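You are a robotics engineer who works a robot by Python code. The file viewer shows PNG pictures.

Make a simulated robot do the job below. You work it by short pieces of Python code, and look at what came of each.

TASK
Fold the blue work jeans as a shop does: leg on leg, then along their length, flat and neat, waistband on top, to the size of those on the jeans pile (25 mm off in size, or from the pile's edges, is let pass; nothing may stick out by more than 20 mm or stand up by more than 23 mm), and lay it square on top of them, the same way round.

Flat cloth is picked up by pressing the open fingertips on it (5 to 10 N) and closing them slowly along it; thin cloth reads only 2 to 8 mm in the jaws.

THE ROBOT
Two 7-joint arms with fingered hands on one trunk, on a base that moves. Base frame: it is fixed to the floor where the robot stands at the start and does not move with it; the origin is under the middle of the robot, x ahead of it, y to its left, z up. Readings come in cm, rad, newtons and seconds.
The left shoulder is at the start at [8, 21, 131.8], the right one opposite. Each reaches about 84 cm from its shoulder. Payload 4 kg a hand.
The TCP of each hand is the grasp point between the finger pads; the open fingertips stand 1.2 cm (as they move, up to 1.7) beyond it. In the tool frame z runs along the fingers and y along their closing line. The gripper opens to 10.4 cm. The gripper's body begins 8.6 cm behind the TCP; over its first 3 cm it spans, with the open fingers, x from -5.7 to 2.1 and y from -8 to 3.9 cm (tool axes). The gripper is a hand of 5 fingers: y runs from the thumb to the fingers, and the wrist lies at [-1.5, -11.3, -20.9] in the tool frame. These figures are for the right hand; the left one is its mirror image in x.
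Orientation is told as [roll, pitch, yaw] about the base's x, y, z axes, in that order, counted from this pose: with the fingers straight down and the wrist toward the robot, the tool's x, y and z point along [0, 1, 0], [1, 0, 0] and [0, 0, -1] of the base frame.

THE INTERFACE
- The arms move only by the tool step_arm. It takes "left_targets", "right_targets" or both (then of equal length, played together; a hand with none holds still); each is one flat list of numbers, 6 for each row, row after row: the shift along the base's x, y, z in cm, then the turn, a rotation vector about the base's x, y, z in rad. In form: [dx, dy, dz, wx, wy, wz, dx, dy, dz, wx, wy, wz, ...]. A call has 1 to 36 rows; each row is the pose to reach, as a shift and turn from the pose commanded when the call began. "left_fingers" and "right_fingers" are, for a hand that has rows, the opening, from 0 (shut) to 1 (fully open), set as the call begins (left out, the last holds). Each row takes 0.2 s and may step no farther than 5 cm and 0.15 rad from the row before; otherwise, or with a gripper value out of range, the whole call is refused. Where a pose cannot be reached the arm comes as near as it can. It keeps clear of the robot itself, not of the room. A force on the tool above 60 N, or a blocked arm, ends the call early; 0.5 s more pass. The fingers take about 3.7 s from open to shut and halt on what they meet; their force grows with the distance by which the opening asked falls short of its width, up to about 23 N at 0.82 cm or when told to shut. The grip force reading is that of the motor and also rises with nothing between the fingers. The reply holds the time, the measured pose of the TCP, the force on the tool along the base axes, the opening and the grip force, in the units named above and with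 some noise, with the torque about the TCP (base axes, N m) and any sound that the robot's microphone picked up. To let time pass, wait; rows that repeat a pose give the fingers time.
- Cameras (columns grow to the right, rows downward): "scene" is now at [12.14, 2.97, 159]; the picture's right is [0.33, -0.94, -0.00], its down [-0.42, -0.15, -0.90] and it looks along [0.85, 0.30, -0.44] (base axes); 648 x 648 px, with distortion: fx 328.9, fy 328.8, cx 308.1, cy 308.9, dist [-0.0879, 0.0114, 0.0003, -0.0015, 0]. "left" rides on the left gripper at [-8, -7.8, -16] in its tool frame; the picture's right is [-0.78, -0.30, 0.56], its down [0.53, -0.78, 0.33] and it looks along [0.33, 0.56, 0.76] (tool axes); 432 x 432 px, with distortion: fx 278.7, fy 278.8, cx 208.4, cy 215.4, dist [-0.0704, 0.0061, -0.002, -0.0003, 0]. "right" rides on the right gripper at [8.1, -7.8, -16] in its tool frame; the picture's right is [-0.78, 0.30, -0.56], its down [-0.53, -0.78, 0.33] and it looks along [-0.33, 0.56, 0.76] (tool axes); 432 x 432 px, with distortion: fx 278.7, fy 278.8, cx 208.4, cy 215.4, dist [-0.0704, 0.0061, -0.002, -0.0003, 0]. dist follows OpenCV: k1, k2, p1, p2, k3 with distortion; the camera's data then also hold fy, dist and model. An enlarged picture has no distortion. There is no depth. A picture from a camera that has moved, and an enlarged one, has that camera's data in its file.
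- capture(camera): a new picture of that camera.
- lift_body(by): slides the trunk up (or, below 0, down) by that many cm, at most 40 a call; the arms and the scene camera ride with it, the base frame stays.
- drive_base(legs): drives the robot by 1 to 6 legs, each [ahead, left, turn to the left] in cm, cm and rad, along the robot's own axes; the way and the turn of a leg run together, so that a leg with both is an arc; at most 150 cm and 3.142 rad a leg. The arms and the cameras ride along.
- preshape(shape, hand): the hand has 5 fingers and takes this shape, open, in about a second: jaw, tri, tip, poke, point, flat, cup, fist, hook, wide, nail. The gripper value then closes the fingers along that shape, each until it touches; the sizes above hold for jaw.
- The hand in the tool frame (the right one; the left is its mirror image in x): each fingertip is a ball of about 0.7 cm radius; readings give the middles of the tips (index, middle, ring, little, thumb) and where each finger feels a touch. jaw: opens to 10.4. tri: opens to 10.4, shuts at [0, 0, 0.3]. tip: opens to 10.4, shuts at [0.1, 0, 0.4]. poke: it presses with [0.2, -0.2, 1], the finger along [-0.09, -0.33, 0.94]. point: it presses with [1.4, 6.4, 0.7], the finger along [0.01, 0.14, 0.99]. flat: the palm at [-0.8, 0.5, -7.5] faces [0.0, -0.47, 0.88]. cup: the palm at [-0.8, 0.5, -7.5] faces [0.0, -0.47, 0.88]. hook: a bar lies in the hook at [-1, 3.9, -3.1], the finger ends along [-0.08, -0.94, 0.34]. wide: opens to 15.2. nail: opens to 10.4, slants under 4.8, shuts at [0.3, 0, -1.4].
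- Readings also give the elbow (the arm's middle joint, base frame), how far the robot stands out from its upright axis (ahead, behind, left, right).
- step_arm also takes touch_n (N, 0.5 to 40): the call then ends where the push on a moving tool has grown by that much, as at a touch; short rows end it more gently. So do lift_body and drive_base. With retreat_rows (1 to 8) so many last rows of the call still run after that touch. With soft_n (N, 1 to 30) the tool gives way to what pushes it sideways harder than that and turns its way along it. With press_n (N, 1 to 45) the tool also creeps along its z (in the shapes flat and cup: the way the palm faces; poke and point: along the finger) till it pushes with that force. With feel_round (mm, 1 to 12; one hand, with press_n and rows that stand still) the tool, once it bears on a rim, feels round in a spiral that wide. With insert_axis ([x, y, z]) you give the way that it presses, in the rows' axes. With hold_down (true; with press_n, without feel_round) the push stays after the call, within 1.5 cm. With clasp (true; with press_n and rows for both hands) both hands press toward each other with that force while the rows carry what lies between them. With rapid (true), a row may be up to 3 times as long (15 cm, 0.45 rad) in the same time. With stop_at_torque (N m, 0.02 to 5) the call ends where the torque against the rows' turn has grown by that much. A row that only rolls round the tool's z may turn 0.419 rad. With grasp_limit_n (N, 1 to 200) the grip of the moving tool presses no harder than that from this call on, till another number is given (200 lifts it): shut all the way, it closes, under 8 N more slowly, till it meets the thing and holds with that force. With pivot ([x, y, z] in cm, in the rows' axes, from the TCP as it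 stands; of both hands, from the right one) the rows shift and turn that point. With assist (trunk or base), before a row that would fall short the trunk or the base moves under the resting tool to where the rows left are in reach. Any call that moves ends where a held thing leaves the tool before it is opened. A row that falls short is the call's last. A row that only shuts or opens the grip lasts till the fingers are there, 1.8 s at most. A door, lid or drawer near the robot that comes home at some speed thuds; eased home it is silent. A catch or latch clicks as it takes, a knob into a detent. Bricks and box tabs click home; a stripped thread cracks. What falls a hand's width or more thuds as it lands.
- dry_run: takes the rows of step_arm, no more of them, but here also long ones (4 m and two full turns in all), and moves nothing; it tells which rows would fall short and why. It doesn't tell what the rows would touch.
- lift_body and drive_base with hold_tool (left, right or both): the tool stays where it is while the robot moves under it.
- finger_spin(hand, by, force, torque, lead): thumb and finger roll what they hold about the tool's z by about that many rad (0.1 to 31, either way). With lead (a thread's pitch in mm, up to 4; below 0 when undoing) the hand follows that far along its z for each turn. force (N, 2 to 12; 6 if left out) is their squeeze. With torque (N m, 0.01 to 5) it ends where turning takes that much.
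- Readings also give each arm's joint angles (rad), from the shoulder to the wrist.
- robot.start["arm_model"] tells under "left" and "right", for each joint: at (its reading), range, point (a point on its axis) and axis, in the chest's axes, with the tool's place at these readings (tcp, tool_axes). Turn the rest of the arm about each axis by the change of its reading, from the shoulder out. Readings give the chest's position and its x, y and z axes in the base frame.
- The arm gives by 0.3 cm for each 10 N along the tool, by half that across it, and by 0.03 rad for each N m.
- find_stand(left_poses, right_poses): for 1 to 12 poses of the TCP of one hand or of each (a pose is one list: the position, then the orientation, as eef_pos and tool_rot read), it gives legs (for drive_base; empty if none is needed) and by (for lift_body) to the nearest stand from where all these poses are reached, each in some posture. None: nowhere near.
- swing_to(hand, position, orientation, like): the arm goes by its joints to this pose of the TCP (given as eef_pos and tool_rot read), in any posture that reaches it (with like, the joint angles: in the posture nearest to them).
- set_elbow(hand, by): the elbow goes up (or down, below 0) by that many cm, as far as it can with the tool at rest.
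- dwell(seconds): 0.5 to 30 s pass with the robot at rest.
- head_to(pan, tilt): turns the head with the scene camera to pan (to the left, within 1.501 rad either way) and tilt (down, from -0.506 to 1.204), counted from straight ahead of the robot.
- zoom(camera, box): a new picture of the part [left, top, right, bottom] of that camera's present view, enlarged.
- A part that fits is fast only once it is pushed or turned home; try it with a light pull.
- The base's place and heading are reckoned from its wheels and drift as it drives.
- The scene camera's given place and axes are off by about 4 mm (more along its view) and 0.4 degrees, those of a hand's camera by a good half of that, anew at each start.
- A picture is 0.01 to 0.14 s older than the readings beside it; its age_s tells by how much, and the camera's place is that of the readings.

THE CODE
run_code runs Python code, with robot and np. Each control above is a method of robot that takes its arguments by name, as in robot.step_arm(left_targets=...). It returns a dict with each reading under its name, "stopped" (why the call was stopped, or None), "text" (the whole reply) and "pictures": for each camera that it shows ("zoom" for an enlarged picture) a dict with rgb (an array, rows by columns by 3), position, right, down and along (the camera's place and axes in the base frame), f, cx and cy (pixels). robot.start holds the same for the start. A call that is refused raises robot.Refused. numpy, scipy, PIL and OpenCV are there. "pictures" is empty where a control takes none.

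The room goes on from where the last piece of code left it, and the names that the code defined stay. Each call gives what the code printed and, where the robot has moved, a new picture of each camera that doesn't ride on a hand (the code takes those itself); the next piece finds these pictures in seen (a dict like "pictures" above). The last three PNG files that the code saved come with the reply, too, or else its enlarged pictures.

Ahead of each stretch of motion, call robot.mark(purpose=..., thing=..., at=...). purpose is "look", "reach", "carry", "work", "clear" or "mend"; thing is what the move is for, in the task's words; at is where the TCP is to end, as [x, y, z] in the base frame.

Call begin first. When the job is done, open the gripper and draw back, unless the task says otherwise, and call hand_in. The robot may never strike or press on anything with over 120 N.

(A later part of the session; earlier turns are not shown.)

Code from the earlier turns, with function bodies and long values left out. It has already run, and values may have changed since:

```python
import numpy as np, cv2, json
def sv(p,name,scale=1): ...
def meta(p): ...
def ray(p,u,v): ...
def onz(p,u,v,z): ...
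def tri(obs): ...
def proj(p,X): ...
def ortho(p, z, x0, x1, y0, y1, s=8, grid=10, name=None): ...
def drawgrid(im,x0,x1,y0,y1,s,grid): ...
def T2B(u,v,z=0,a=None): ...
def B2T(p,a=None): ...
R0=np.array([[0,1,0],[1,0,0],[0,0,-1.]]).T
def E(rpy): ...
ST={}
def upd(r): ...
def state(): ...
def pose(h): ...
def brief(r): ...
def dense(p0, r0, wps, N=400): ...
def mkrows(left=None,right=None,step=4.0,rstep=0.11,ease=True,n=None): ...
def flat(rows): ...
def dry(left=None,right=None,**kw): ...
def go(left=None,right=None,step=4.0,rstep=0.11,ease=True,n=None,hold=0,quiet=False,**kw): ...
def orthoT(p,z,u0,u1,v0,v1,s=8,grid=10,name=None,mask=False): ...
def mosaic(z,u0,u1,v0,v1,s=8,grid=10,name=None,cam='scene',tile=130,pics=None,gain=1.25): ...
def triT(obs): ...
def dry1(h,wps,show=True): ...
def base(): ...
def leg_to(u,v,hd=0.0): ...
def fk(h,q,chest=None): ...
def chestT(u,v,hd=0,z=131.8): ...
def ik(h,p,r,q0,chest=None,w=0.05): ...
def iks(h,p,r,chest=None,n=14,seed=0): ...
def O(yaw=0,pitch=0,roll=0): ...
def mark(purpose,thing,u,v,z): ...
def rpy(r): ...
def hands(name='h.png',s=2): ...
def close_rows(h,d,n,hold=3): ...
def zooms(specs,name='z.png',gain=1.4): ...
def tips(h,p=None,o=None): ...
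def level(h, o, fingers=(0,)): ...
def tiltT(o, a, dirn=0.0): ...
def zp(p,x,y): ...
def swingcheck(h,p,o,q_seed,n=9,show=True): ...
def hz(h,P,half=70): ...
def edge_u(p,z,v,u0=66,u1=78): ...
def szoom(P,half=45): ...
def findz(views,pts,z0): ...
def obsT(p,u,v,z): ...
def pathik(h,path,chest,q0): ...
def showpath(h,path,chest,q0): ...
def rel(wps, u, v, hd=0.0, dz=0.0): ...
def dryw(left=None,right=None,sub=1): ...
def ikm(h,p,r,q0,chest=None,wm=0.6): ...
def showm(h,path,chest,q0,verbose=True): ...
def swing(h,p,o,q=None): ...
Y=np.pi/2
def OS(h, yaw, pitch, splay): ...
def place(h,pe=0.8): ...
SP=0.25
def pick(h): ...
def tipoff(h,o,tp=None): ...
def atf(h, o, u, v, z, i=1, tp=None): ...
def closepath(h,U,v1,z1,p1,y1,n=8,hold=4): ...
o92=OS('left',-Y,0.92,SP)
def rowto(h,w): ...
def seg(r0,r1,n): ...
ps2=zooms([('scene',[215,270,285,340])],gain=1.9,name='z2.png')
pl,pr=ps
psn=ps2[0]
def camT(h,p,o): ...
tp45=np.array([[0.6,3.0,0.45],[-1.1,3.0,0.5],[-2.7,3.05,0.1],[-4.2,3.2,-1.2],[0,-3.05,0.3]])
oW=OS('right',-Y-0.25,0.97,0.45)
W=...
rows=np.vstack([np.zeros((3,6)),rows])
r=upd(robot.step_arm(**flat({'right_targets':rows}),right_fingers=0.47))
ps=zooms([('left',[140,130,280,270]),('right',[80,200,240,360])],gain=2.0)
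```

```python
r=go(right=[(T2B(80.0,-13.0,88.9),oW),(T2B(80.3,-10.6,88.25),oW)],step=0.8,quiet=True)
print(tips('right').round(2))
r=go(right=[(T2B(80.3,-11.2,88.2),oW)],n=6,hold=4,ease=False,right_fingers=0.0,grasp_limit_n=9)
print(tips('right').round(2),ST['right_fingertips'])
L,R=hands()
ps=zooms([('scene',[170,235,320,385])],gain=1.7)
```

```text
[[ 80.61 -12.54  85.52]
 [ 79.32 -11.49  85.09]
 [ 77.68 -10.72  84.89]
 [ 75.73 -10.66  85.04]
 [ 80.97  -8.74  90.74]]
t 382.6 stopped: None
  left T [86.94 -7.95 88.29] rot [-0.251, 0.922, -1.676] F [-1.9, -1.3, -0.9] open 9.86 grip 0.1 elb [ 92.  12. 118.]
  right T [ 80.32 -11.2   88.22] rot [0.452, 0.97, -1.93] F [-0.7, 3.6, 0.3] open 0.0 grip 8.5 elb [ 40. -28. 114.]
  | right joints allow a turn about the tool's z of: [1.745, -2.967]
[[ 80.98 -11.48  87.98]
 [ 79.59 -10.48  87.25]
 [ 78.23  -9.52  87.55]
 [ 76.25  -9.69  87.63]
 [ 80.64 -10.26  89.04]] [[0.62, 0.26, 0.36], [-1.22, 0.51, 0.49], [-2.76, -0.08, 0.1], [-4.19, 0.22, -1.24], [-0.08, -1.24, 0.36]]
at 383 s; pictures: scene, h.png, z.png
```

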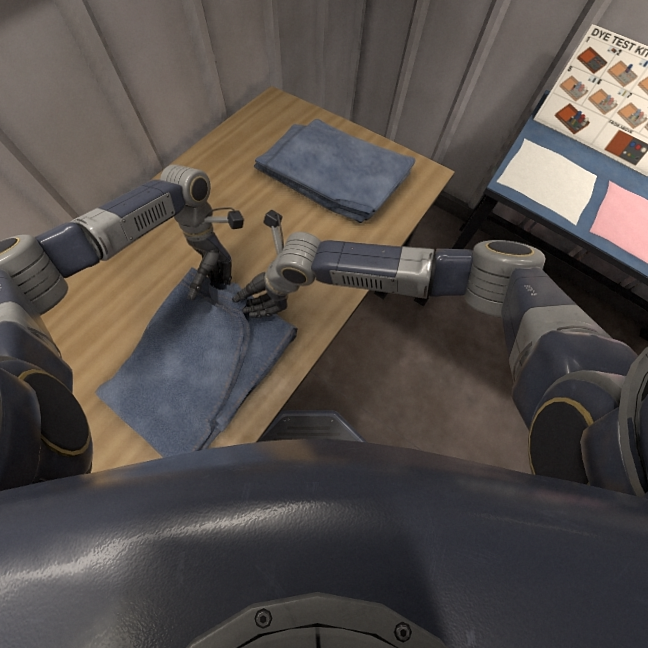

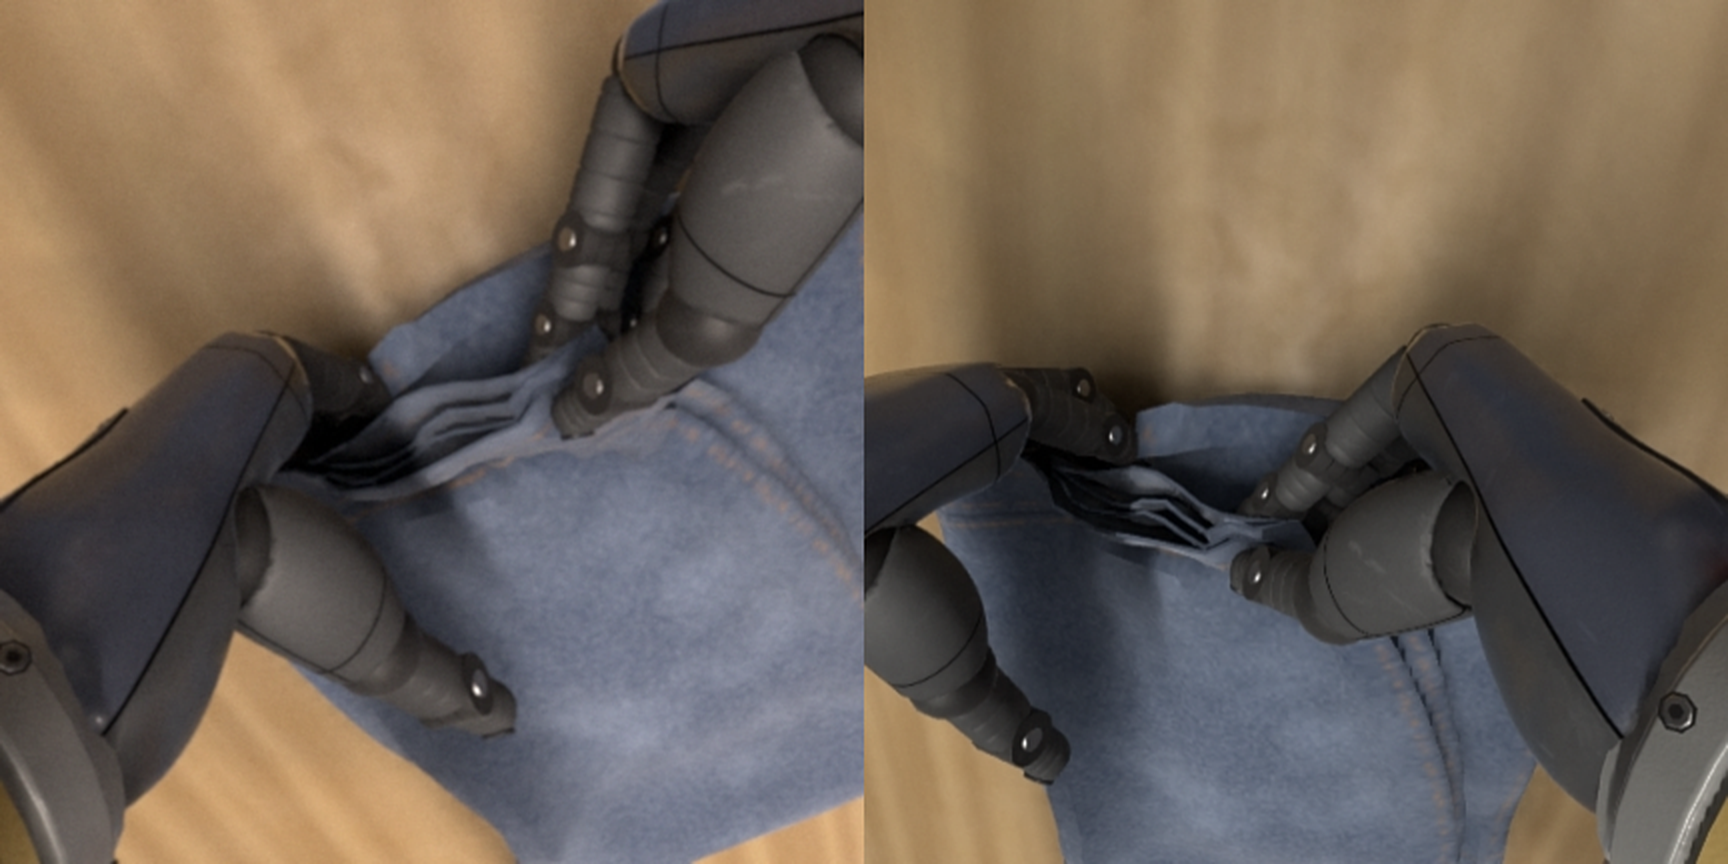

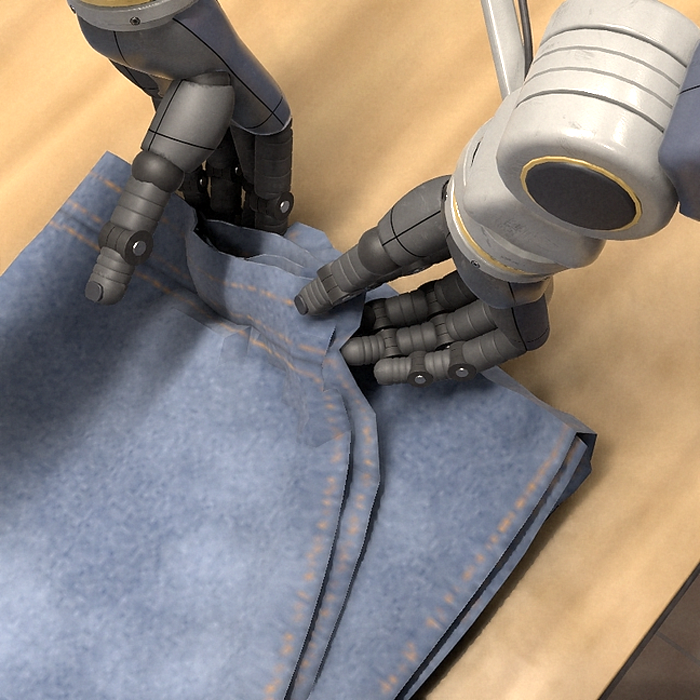

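```python
WL=[(T2B(87.2,-9.5,88.3),o92),(T2B(87.3,-12.0,88.3),o92),(T2B(87.0,-13.8,88.3),o92)]
WR=[(T2B(79.3,-11.7,89.6),oW),(T2B(76.8,-12.3,89.2),OS('right',-Y-0.2,1.03,0.4)),(T2B(75.2,-12.7,87.9),OS('right',-Y-0.15,1.08,0.35))]
r=go(left=WL,right=WR,step=0.8,rstep=0.05)
print(tips('right').round(2))
pk=mosaic(85,58,105,-25,32,s=16,name='m.png')
L,R=hands()
```

```text
t 385.4 stopped: None
  left T [ 87.05 -13.8   88.26] rot [-0.246, 0.916, -1.681] F [0.2, -0.1, -0.2] open 9.83 grip 0.1 elb [ 90.   6. 119.]
  right T [ 75.18 -12.74  87.87] rot [0.344, 1.08, -1.838] F [1.0, 3.4, -0.2] open 0.0 grip 9.0 elb [ 36. -29. 114.]
  | left joints allow a turn about the tool's z of: [0.524, -1.571]
  | right joints allow a turn about the tool's z of: [1.396, -2.618]
[[ 75.86 -12.73  87.41]
 [ 74.52 -12.14  87.09]
 [ 72.8  -11.41  87.46]
 [ 70.89 -11.95  87.56]
 [ 75.37 -11.85  88.79]]
at 386 s; pictures: scene, m.png, h.png
```

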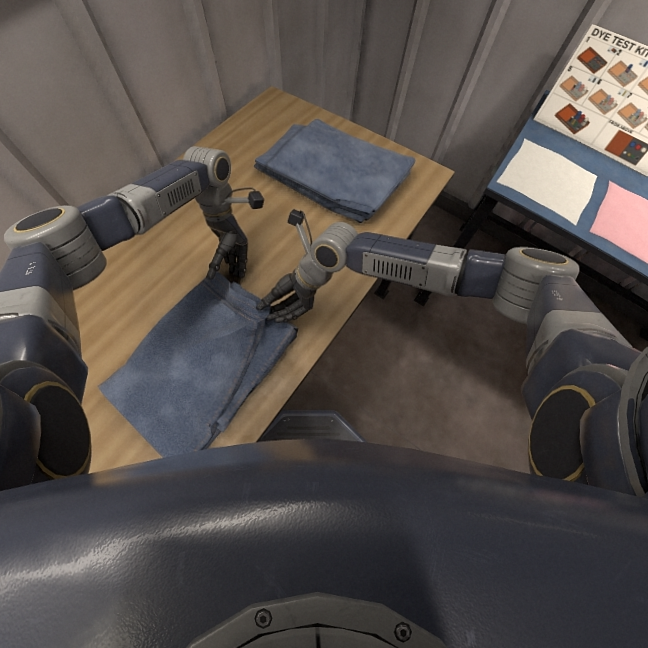

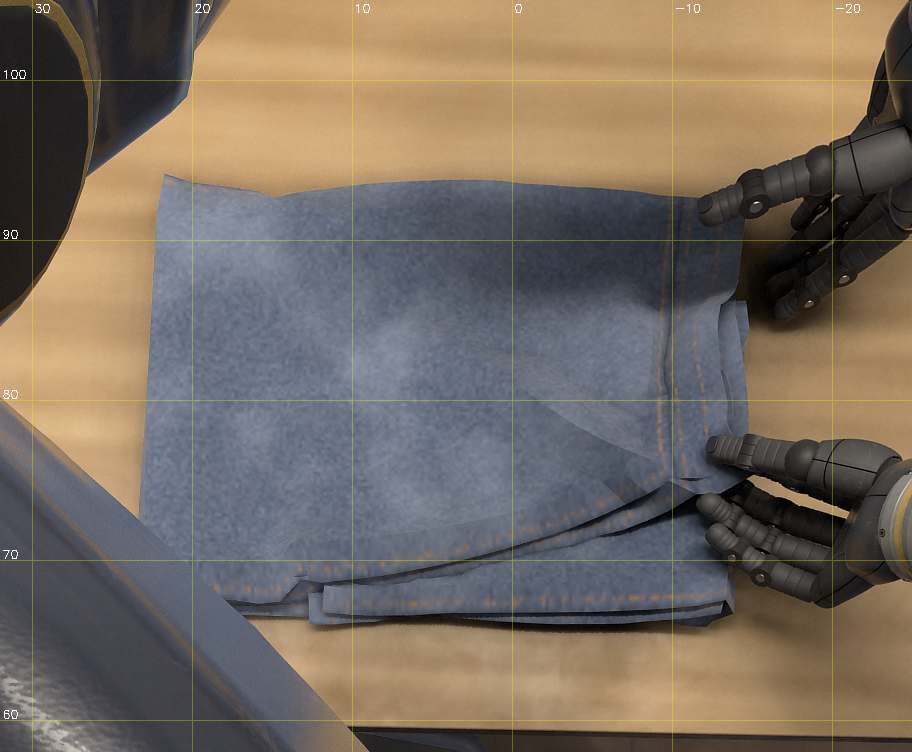

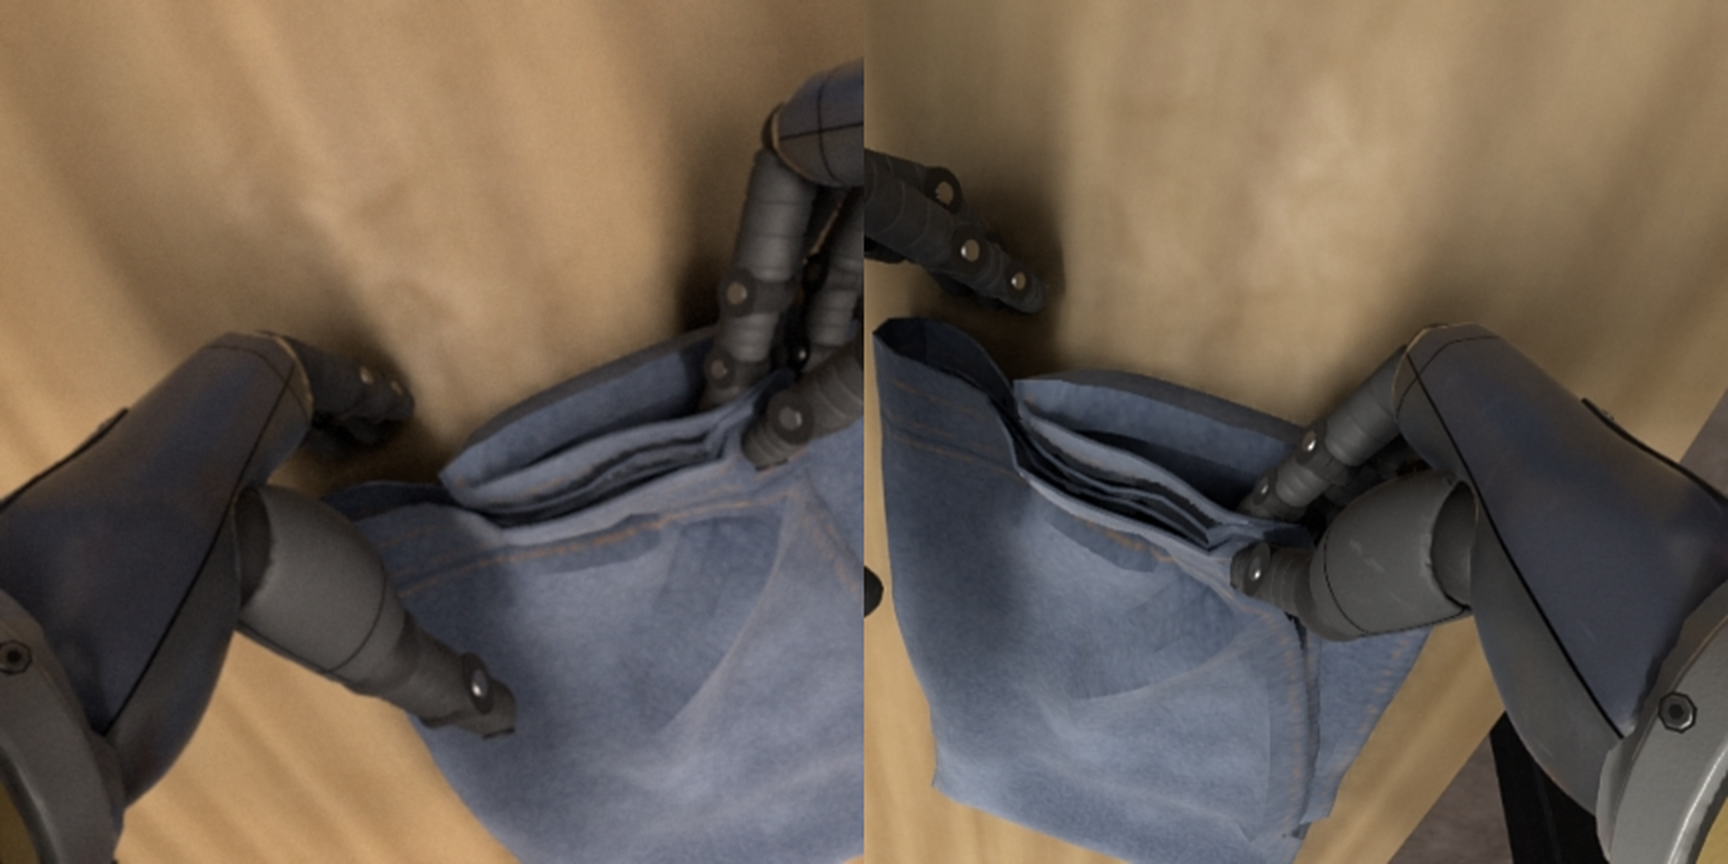

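```python
mark('reach','blue work jeans, waistband end',69.3,-10,85.7)
SP2,PS2=0.27,0.08
def OG(h,pitch,yaw=-Y,sp=None,ps=None):
    # grip orientation: toe-in and splay fixed at pitch 0.95, then turned about the package's width axis and the vertical
    sp=SP2 if sp is None else sp;ps=PS2 if ps is None else ps
    g=OS(h,-Y+(ps if h=='left' else -ps),0.95,sp)
    return O(yaw,pitch)*O(-Y,0.95).inv()*g
tp57=np.array([[0.62,3.55,0.42],[-1.1,3.55,0.48],[-2.7,3.6,0.08],[-4.2,3.75,-1.2],[0,-3.6,0.3]])
oR1=OG('right',0.74)
print(tipoff('right',oR1,tp57).round(2))
a=atf('right',oR1,69.3,-16.0,83.1,tp=tp57)
W=[(T2B(75.0,-15.6,88.6),OS('right',-Y-0.13,1.0,0.33)),(T2B(72.3,-16.2,88.3),OG('right',0.88)),(T2B(69.8,-15.3,87.0),OG('right',0.78)),a]
rows=mkrows(right=W,step=1.2)['right_targets'];rows=np.vstack([np.zeros((3,6)),rows])
r=upd(robot.step_arm(**flat({'right_targets':rows}),right_fingers=0.55));brief(r)
print(tips('right').round(2))
L,R=hands()
ps=zooms([('scene',[170,235,320,385])],gain=1.7)
```

```text
[[ 0.56 -2.51 -2.56]
 [-1.05 -2.03 -2.97]
 [-2.69 -1.91 -3.06]
 [-4.53 -2.45 -2.58]
 [ 0.27  2.84  2.22]]
t 389.5 stopped: None
  left T [ 87.   -13.88  88.28] rot [-0.246, 0.916, -1.679] F [-0.1, -1.2, -1.7] open 9.83 grip 0.1 elb [ 90.   6. 119.]
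  right T [ 69.3  -13.91  86.13] rot [0.291, 0.74, -1.744] F [-1.7, 1.1, -2.0] open 5.81 grip 0.0 elb [ 36. -31. 117.]
  | right joints allow a turn about the tool's z of: [2.094, -6.283]
[[ 69.79 -16.5   83.6 ]
 [ 68.14 -16.06  83.14]
 [ 66.48 -15.82  83.15]
 [ 64.74 -16.45  83.51]
 [ 69.6  -11.02  88.37]]
at 390 s; pictures: scene, h.png, z.png
```

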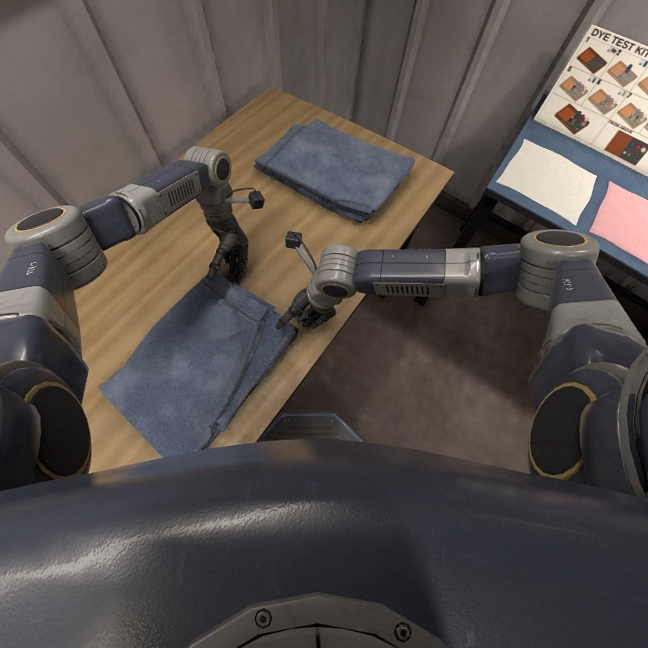

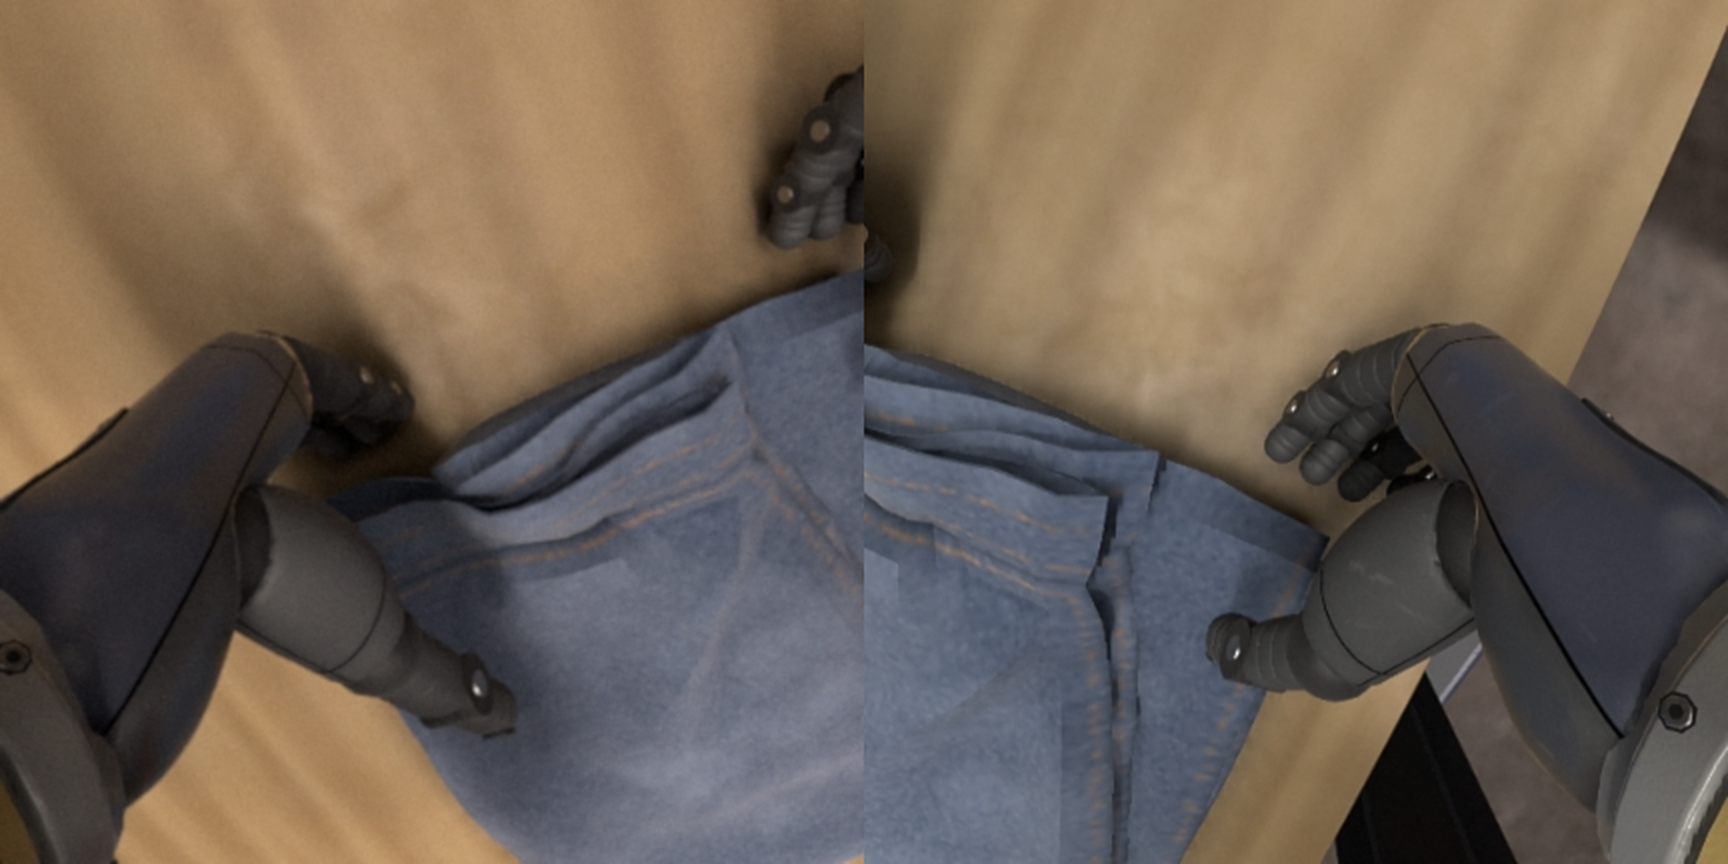

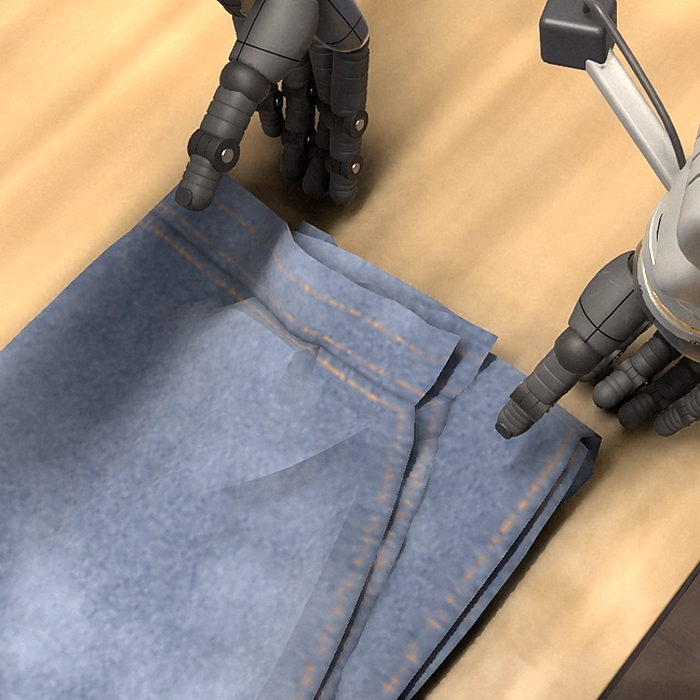

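```python
UR=69.7
r=go(right=[atf('right',oR1,UR,-14.6,82.8),atf('right',OG('right',0.77),UR,-10.8,82.85)],step=0.55,rstep=0.05,ease=False)
print(tips('right').round(2))
L,R=hands()
ps=zooms([('scene',[200,255,330,385])],gain=1.7)
```

```text
t 391.9 stopped: None
  left T [ 86.99 -13.88  88.3 ] rot [-0.246, 0.916, -1.679] F [0.1, -1.2, -1.5] open 9.83 grip 0.2 elb [ 90.   6. 119.]
  right T [69.71 -8.82 85.93] rot [0.3, 0.766, -1.74] F [-2.4, -2.1, 0.2] open 5.75 grip 0.0 elb [ 37. -30. 116.]
  | right joints allow a turn about the tool's z of: [1.745, -6.283]
[[ 70.22 -11.35  83.34]
 [ 68.57 -10.89  82.87]
 [ 66.99 -10.76  82.79]
 [ 65.17 -11.29  83.2 ]
 [ 70.    -6.    88.25]]
at 392 s; pictures: scene, h.png, z.png
```

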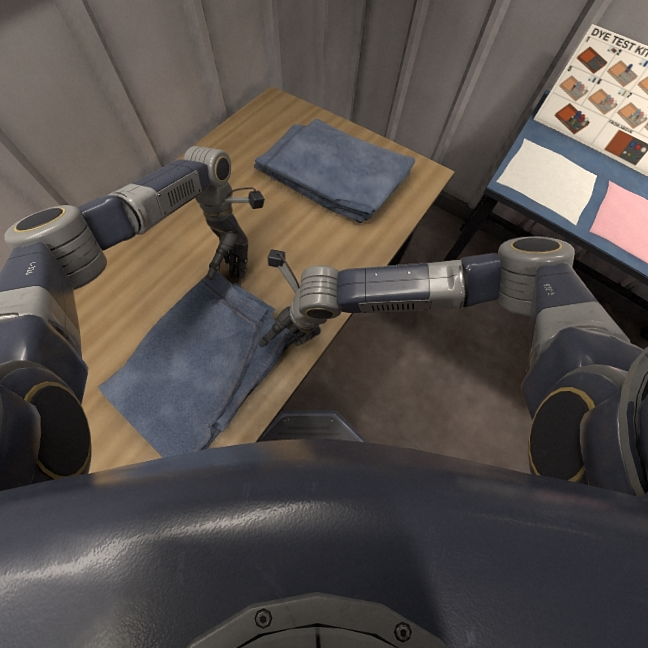

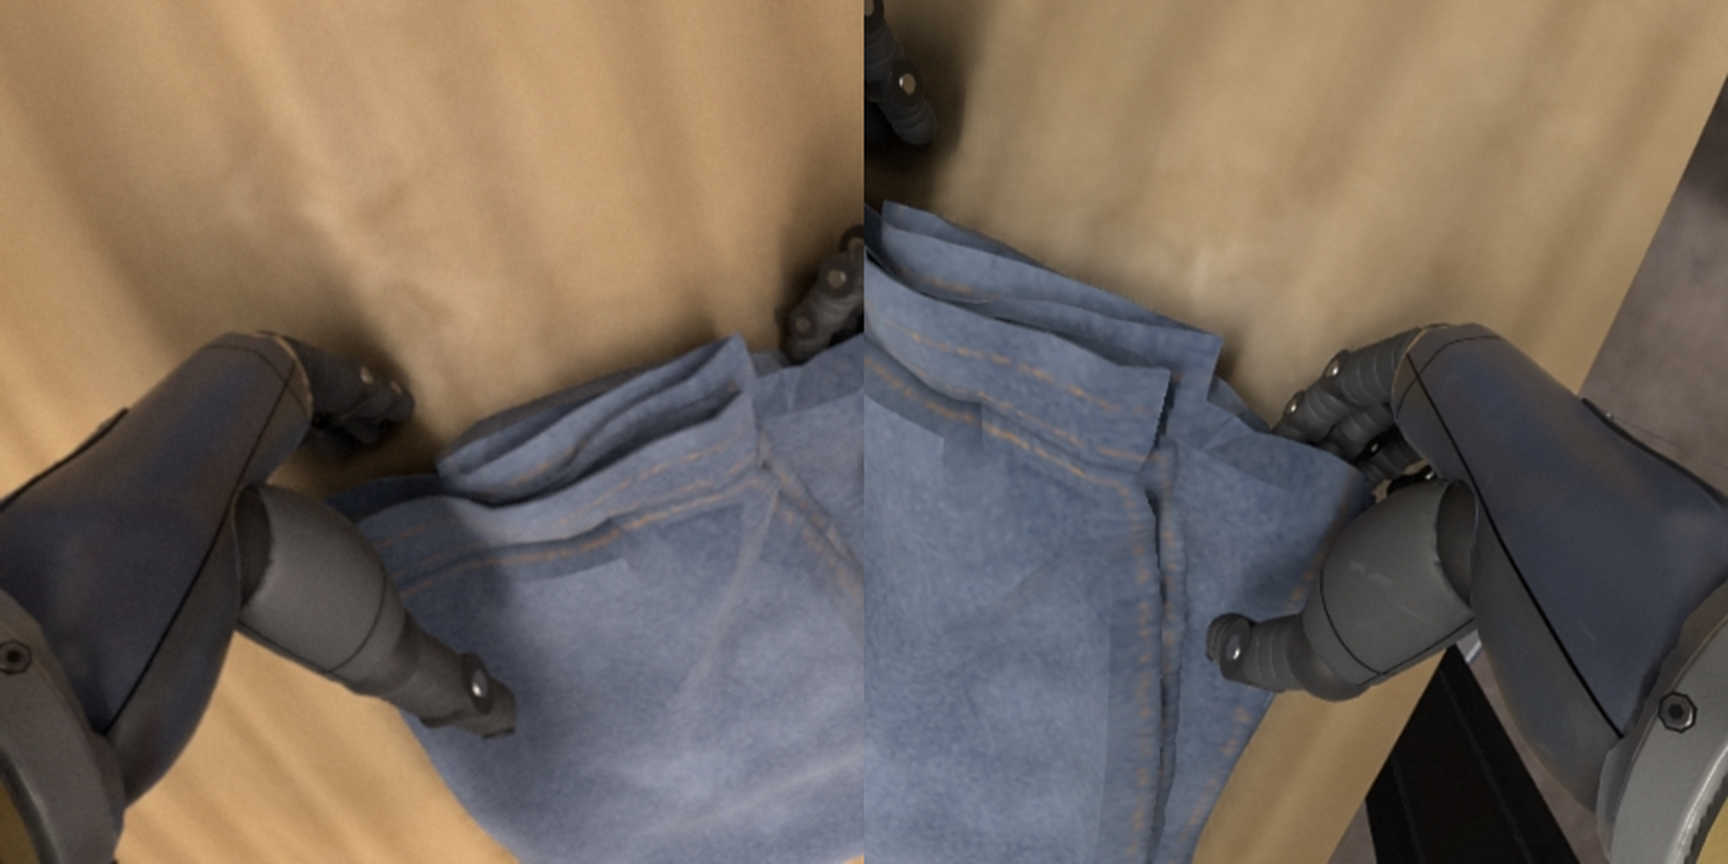

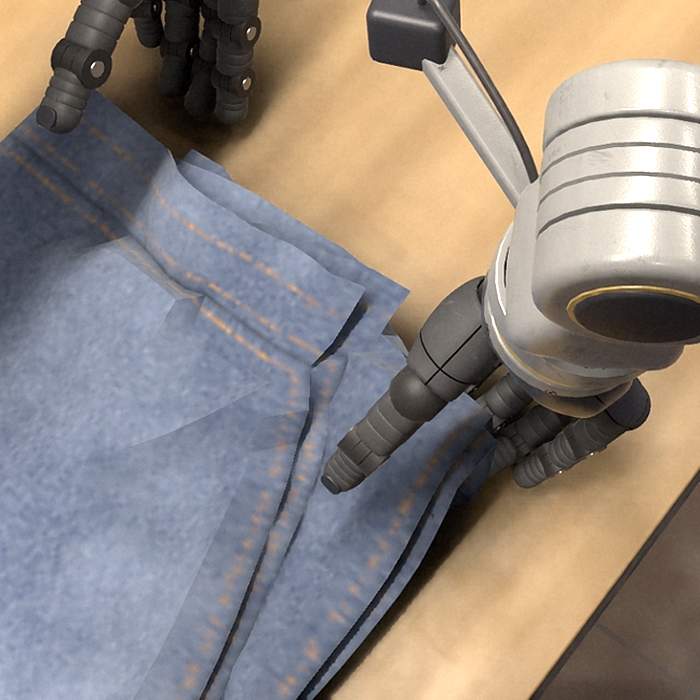

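```python
def closepath(h,U,v1,z1,p0_,p1,y1,n=8,hold=4,zexp=1.2,nv=4):
    p0,o0=pose(h);t0=np.array(ST[h+'_fingertips'][1]);t1=np.array([t0[0],y1,0.55]);f0=tips(h)[1];u0=B2T(p0)[0]
    rows=[]
    for k in range(1,n+1):
        s=k/n;o=OG(h,p0_+(p1-p0_)*min(1,k/nv));d=B2T(o.as_matrix()@R0@(t0+(t1-t0)*s))
        p=T2B(u0+(U-u0)*s,f0[1]+(v1-f0[1])*min(1,k/nv)-d[1],f0[2]+(z1-f0[2])*s**zexp-d[2]);rows.append(np.r_[p-p0,(o*o0.inv()).as_rotvec()])
    return np.array(rows+[rows[-1]]*hold)
rr=closepath('right',UR,-11.1,84.5,0.77,0.92,0.7,n=9,zexp=0.9)
print(rr.round(2)[:9,:3])
r=upd(robot.step_arm(**flat({'right_targets':rr}),right_fingers=0.0,grasp_limit_n=12));brief(r)
print(tips('right').round(2),ST['right_fingertips'])
L,R=hands()
ps=zooms([('scene',[200,255,330,385]),('scene',[255,305,315,365])],gain=1.7)
```

```text
[[-0.05 -0.42  0.08]
 [-0.09 -0.81  0.1 ]
 [-0.13 -1.18  0.09]
 [-0.17 -1.54  0.05]
 [-0.2  -1.75 -0.02]
 [-0.22 -1.96 -0.1 ]
 [-0.25 -2.17 -0.19]
 [-0.27 -2.38 -0.27]
 [-0.3  -2.59 -0.36]]
t 394.8 stopped: None
  left T [ 86.99 -13.89  88.29] rot [-0.246, 0.916, -1.679] F [0.1, -1.3, -1.5] open 9.83 grip 0.0 elb [ 90.   6. 119.]
  right T [ 69.69 -11.42  85.52] rot [0.264, 0.923, -1.766] F [-1.7, 2.0, -1.3] open 0.0 grip 11.8 elb [ 35. -30. 116.]
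  | right joints allow a turn about the tool's z of: [1.92, -2.967]
[[ 70.51 -11.6   84.89]
 [ 68.75 -11.01  84.64]
 [ 67.1  -10.62  84.92]
 [ 65.34 -11.14  85.36]
 [ 69.95 -10.05  86.43]] [[0.72, 0.57, 0.5], [-1.15, 0.51, 0.51], [-2.78, 0.13, 0.1], [-4.22, 0.18, -1.12], [-0.01, -1.56, 0.57]]
at 395 s; pictures: scene, h.png, z.png
```

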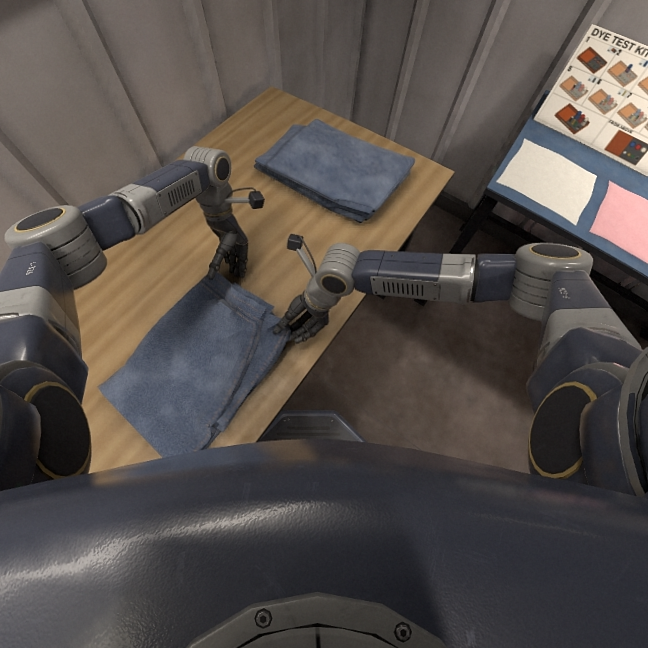

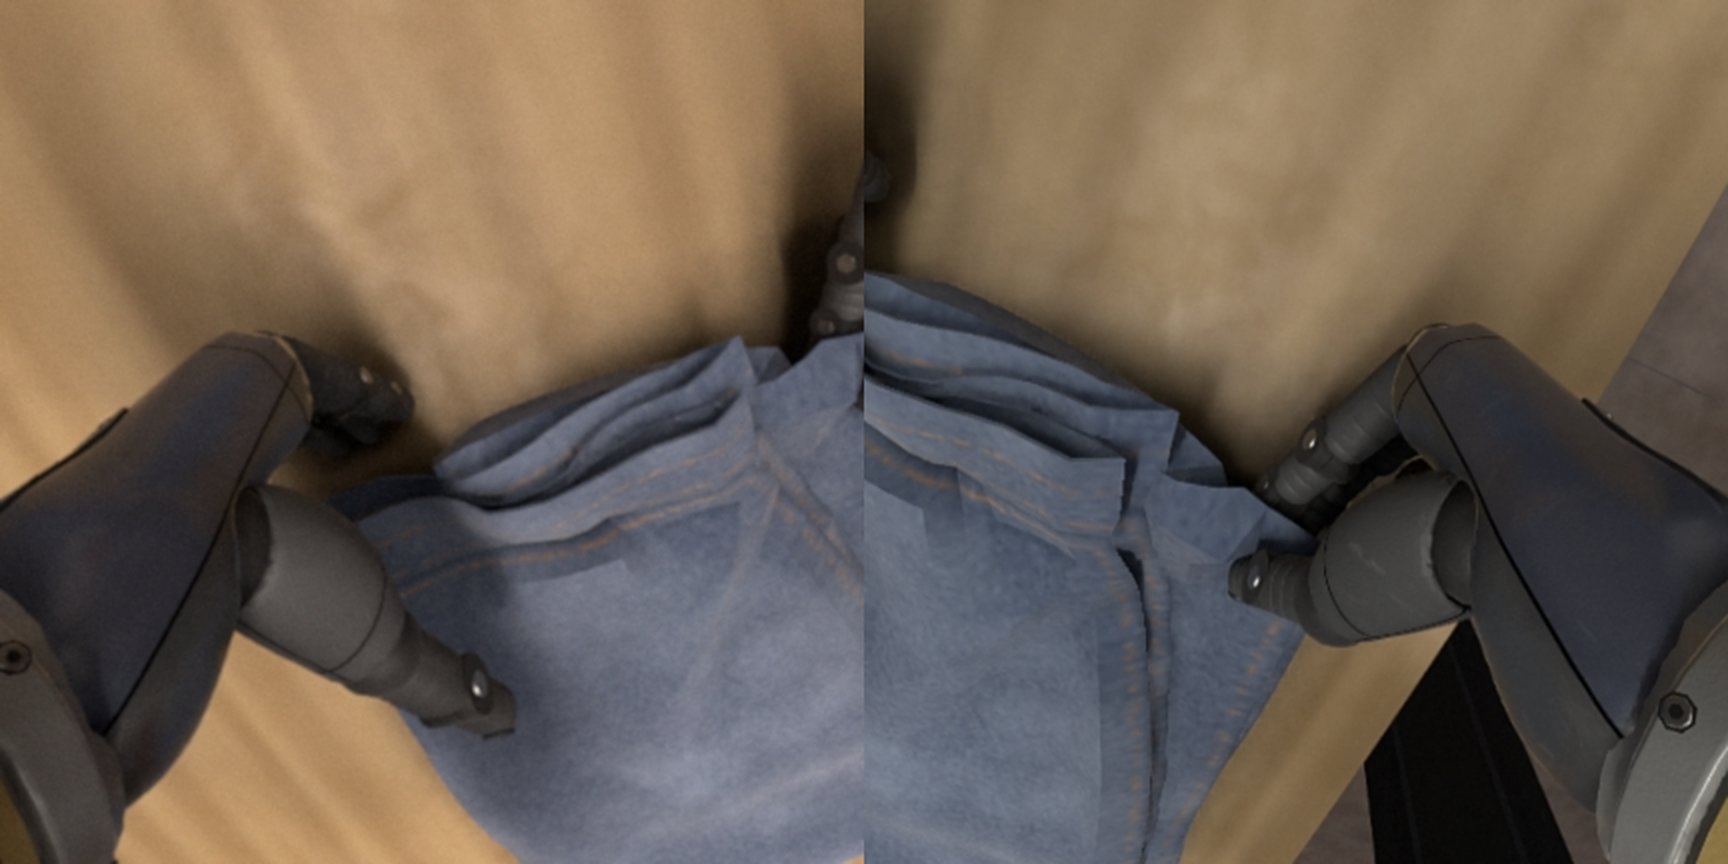

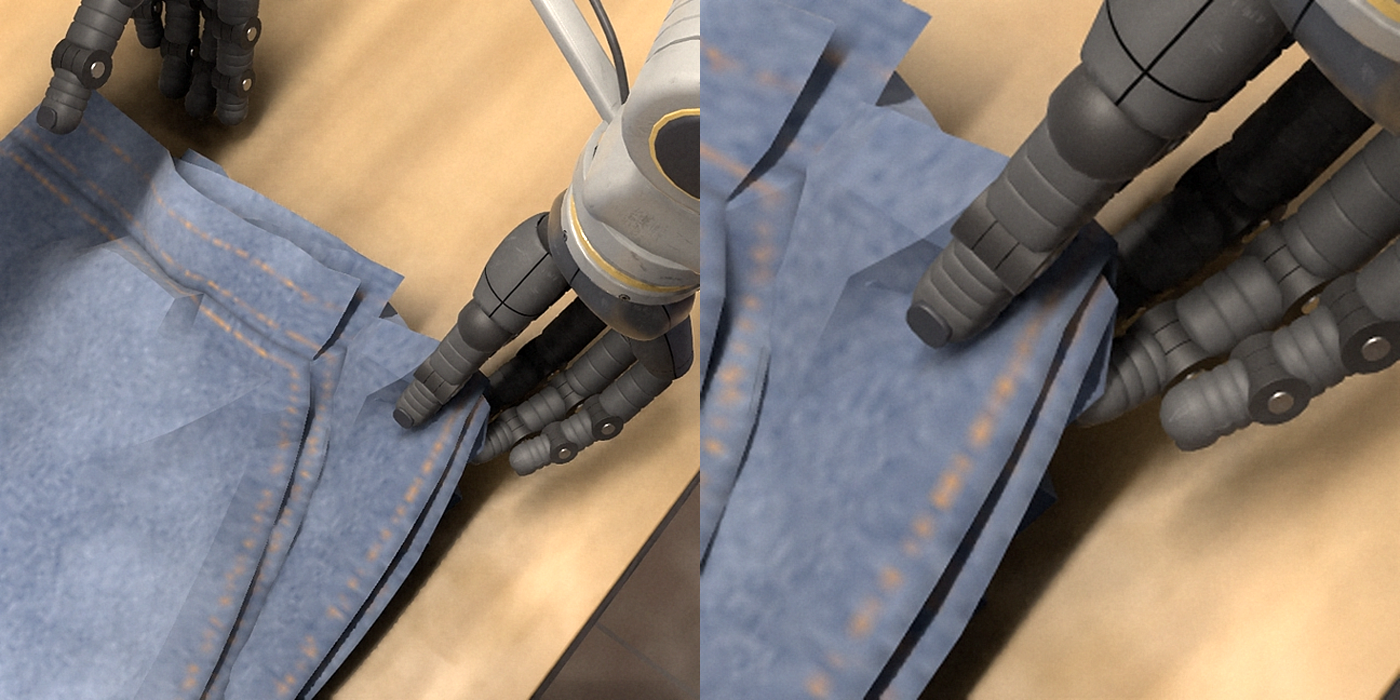

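```python
oL2=OG('left',0.92)
print(tipoff('left',oL2).round(2))
a=atf('left',oL2,83.0,-16.6,83.15)
WL=[(T2B(85.2,-14.0,88.5),oL2),a]
WR=[(T2B(69.8,-11.9,88.3),OG('right',0.9)),(T2B(70.7,-11.8,91.6),OG('right',0.85))]
r=go(left=WL,right=WR,step=1.0,rstep=0.05)
print(tips('left').round(2))
L,R=hands()
ps=zooms([('left',[160,170,320,330]),('right',[0,90,160,250])],gain=1.9)
```

```text
[[-0.38 -3.43 -4.65]
 [ 1.24 -2.89 -5.09]
 [ 2.91 -2.76 -5.11]
 [ 4.98 -3.58 -4.09]
 [-0.33  3.74  4.62]]
t 397.0 stopped: None
  left T [ 83.04 -13.64  88.23] rot [-0.269, 0.922, -1.604] F [0.5, -2.1, -0.6] open 9.83 grip 0.3 elb [ 90.   7. 118.]
  right T [ 70.71 -11.7   91.53] rot [0.284, 0.852, -1.751] F [1.1, 3.3, -3.7] open 0.0 grip 11.5 elb [ 36. -32. 119.]
  | left joints allow a turn about the tool's z of: [0.873, -1.571]
  | right joints allow a turn about the tool's z of: [1.92, -6.283]
[[ 82.65 -17.05  83.57]
 [ 84.28 -16.52  83.14]
 [ 85.96 -16.4   83.12]
 [ 88.02 -17.23  84.14]
 [ 82.71  -9.91  92.86]]
at 397 s; pictures: scene, h.png, z.png
```

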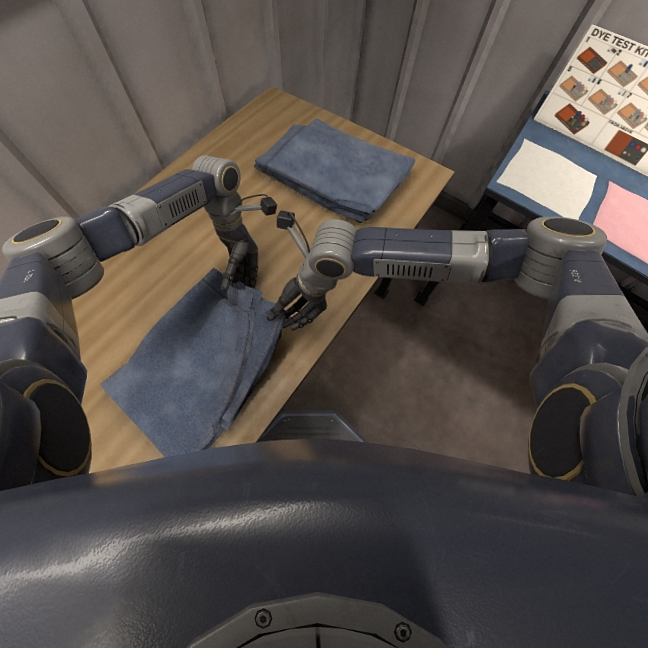

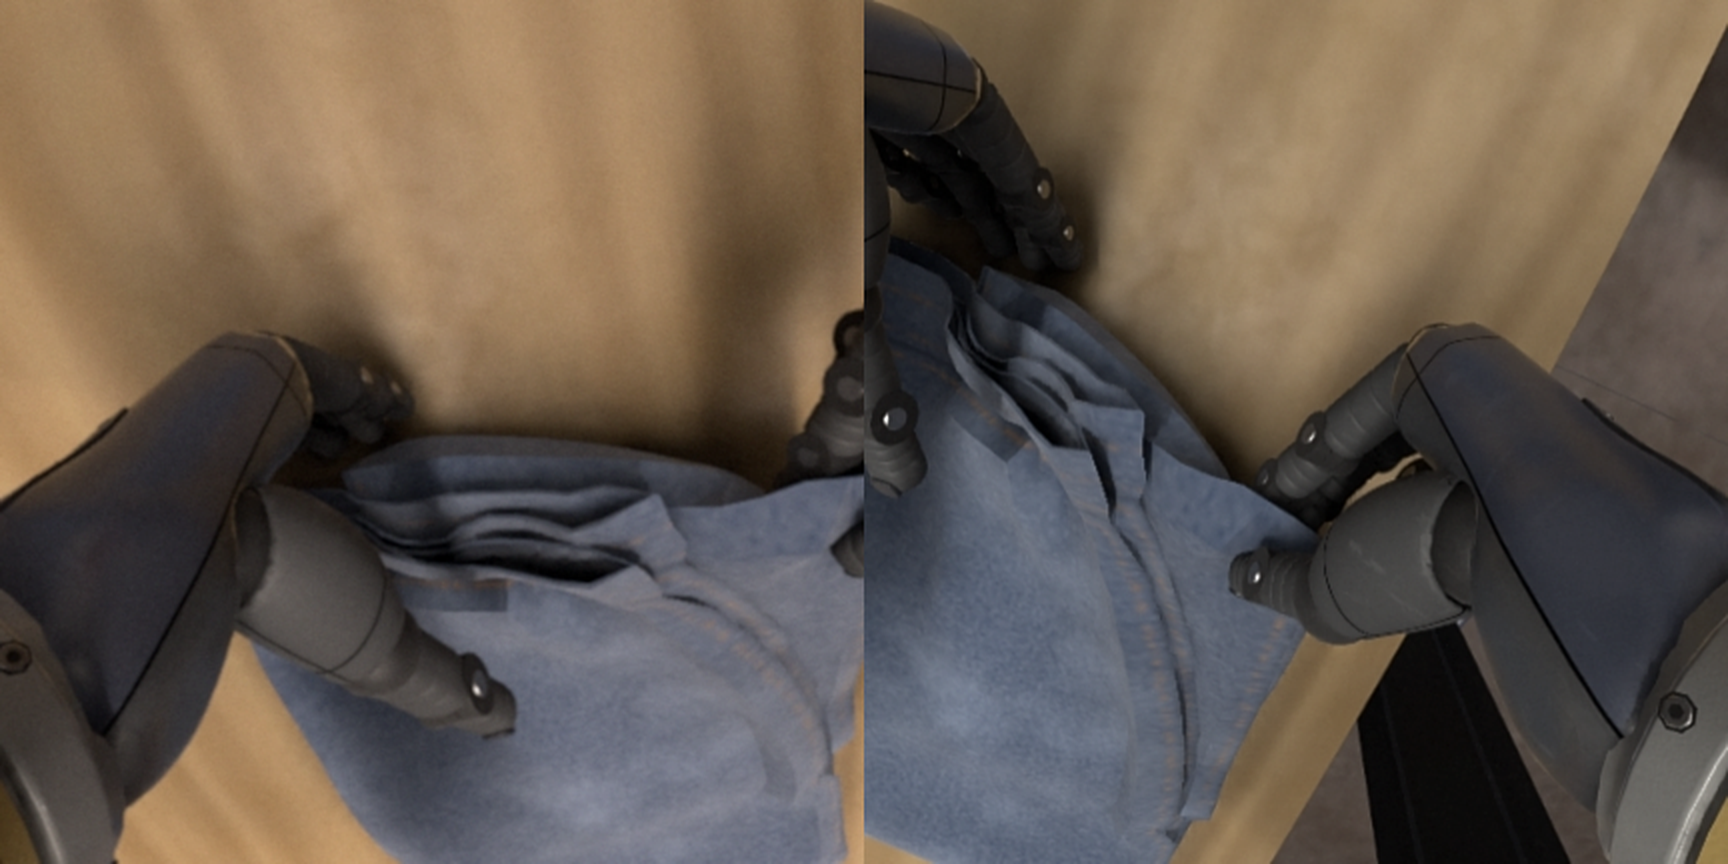

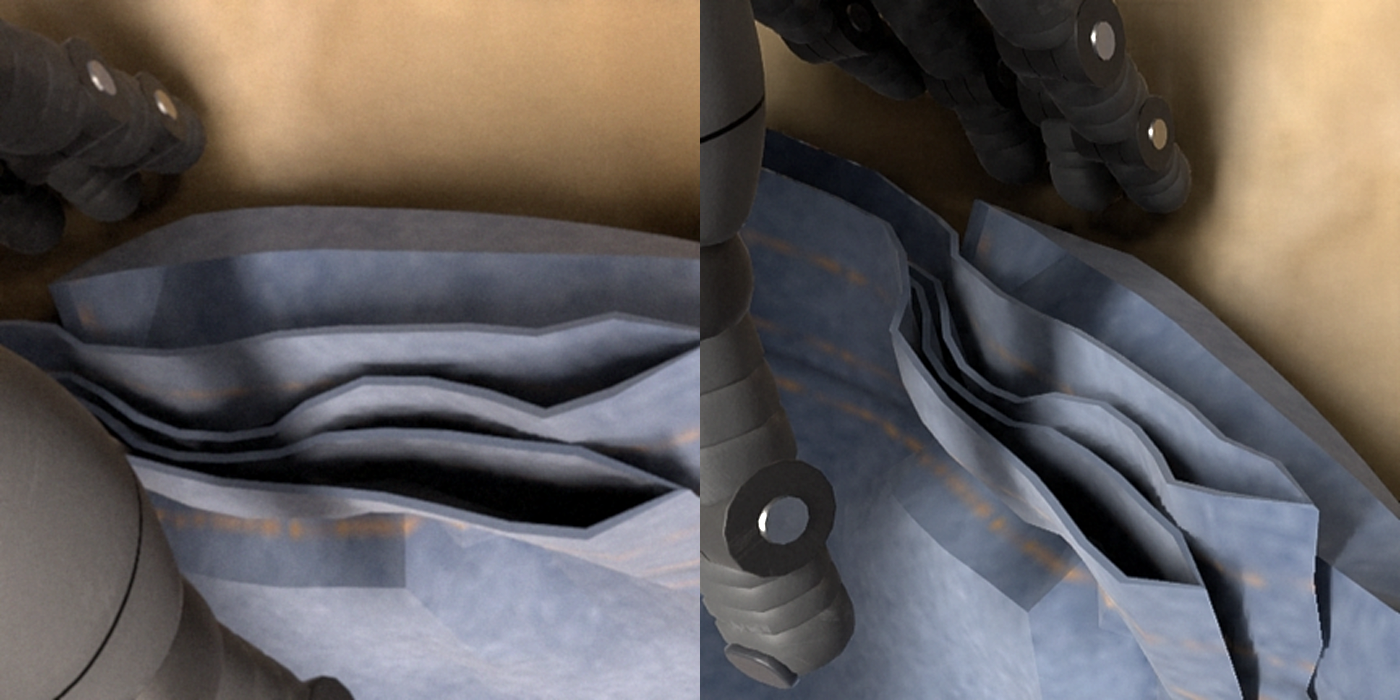

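```python
pl,pr=ps
for nm,a,b in [('far corner',(50,287),(276,200)),('up row',(160,266),(365,259)),('low row',(190,214),(425,254)),('wb low corner',(700,335),(618,507)),('wb up corner',(690,490),(501,586)),('ply2 kink',(547,410),(467,481)),('top ply',(590,530),(422,581)),('crease',(405,588),(329,612)),('crease top',(405,515),(375,567))]:
    print(nm,triT([zp(pl,*a),zp(pr,*b)]))
```

```text
far corner (array([ 85.63, -15.51,  84.77]), [0.03, 0.03])
up row (array([ 83.61, -15.07,  84.74]), [0.01, 0.01])
low row (array([ 82.84, -15.46,  83.79]), [0.02, 0.02])
wb low corner (array([ 76.21, -13.92,  90.93]), [0.13, 0.13])
wb up corner (array([ 77.26, -12.53,  92.2 ]), [0.04, 0.04])
ply2 kink (array([ 78.52, -13.57,  91.04]), [0.0, 0.0])
top ply (array([ 78.57, -11.92,  91.6 ]), [0.01, 0.01])
crease (array([81.52, -8.47, 87.24]), [0.02, 0.02])
crease top (array([81.06, -9.52, 86.68]), [0.01, 0.01])
at 397 s; pictures: none, as the robot has not moved
```

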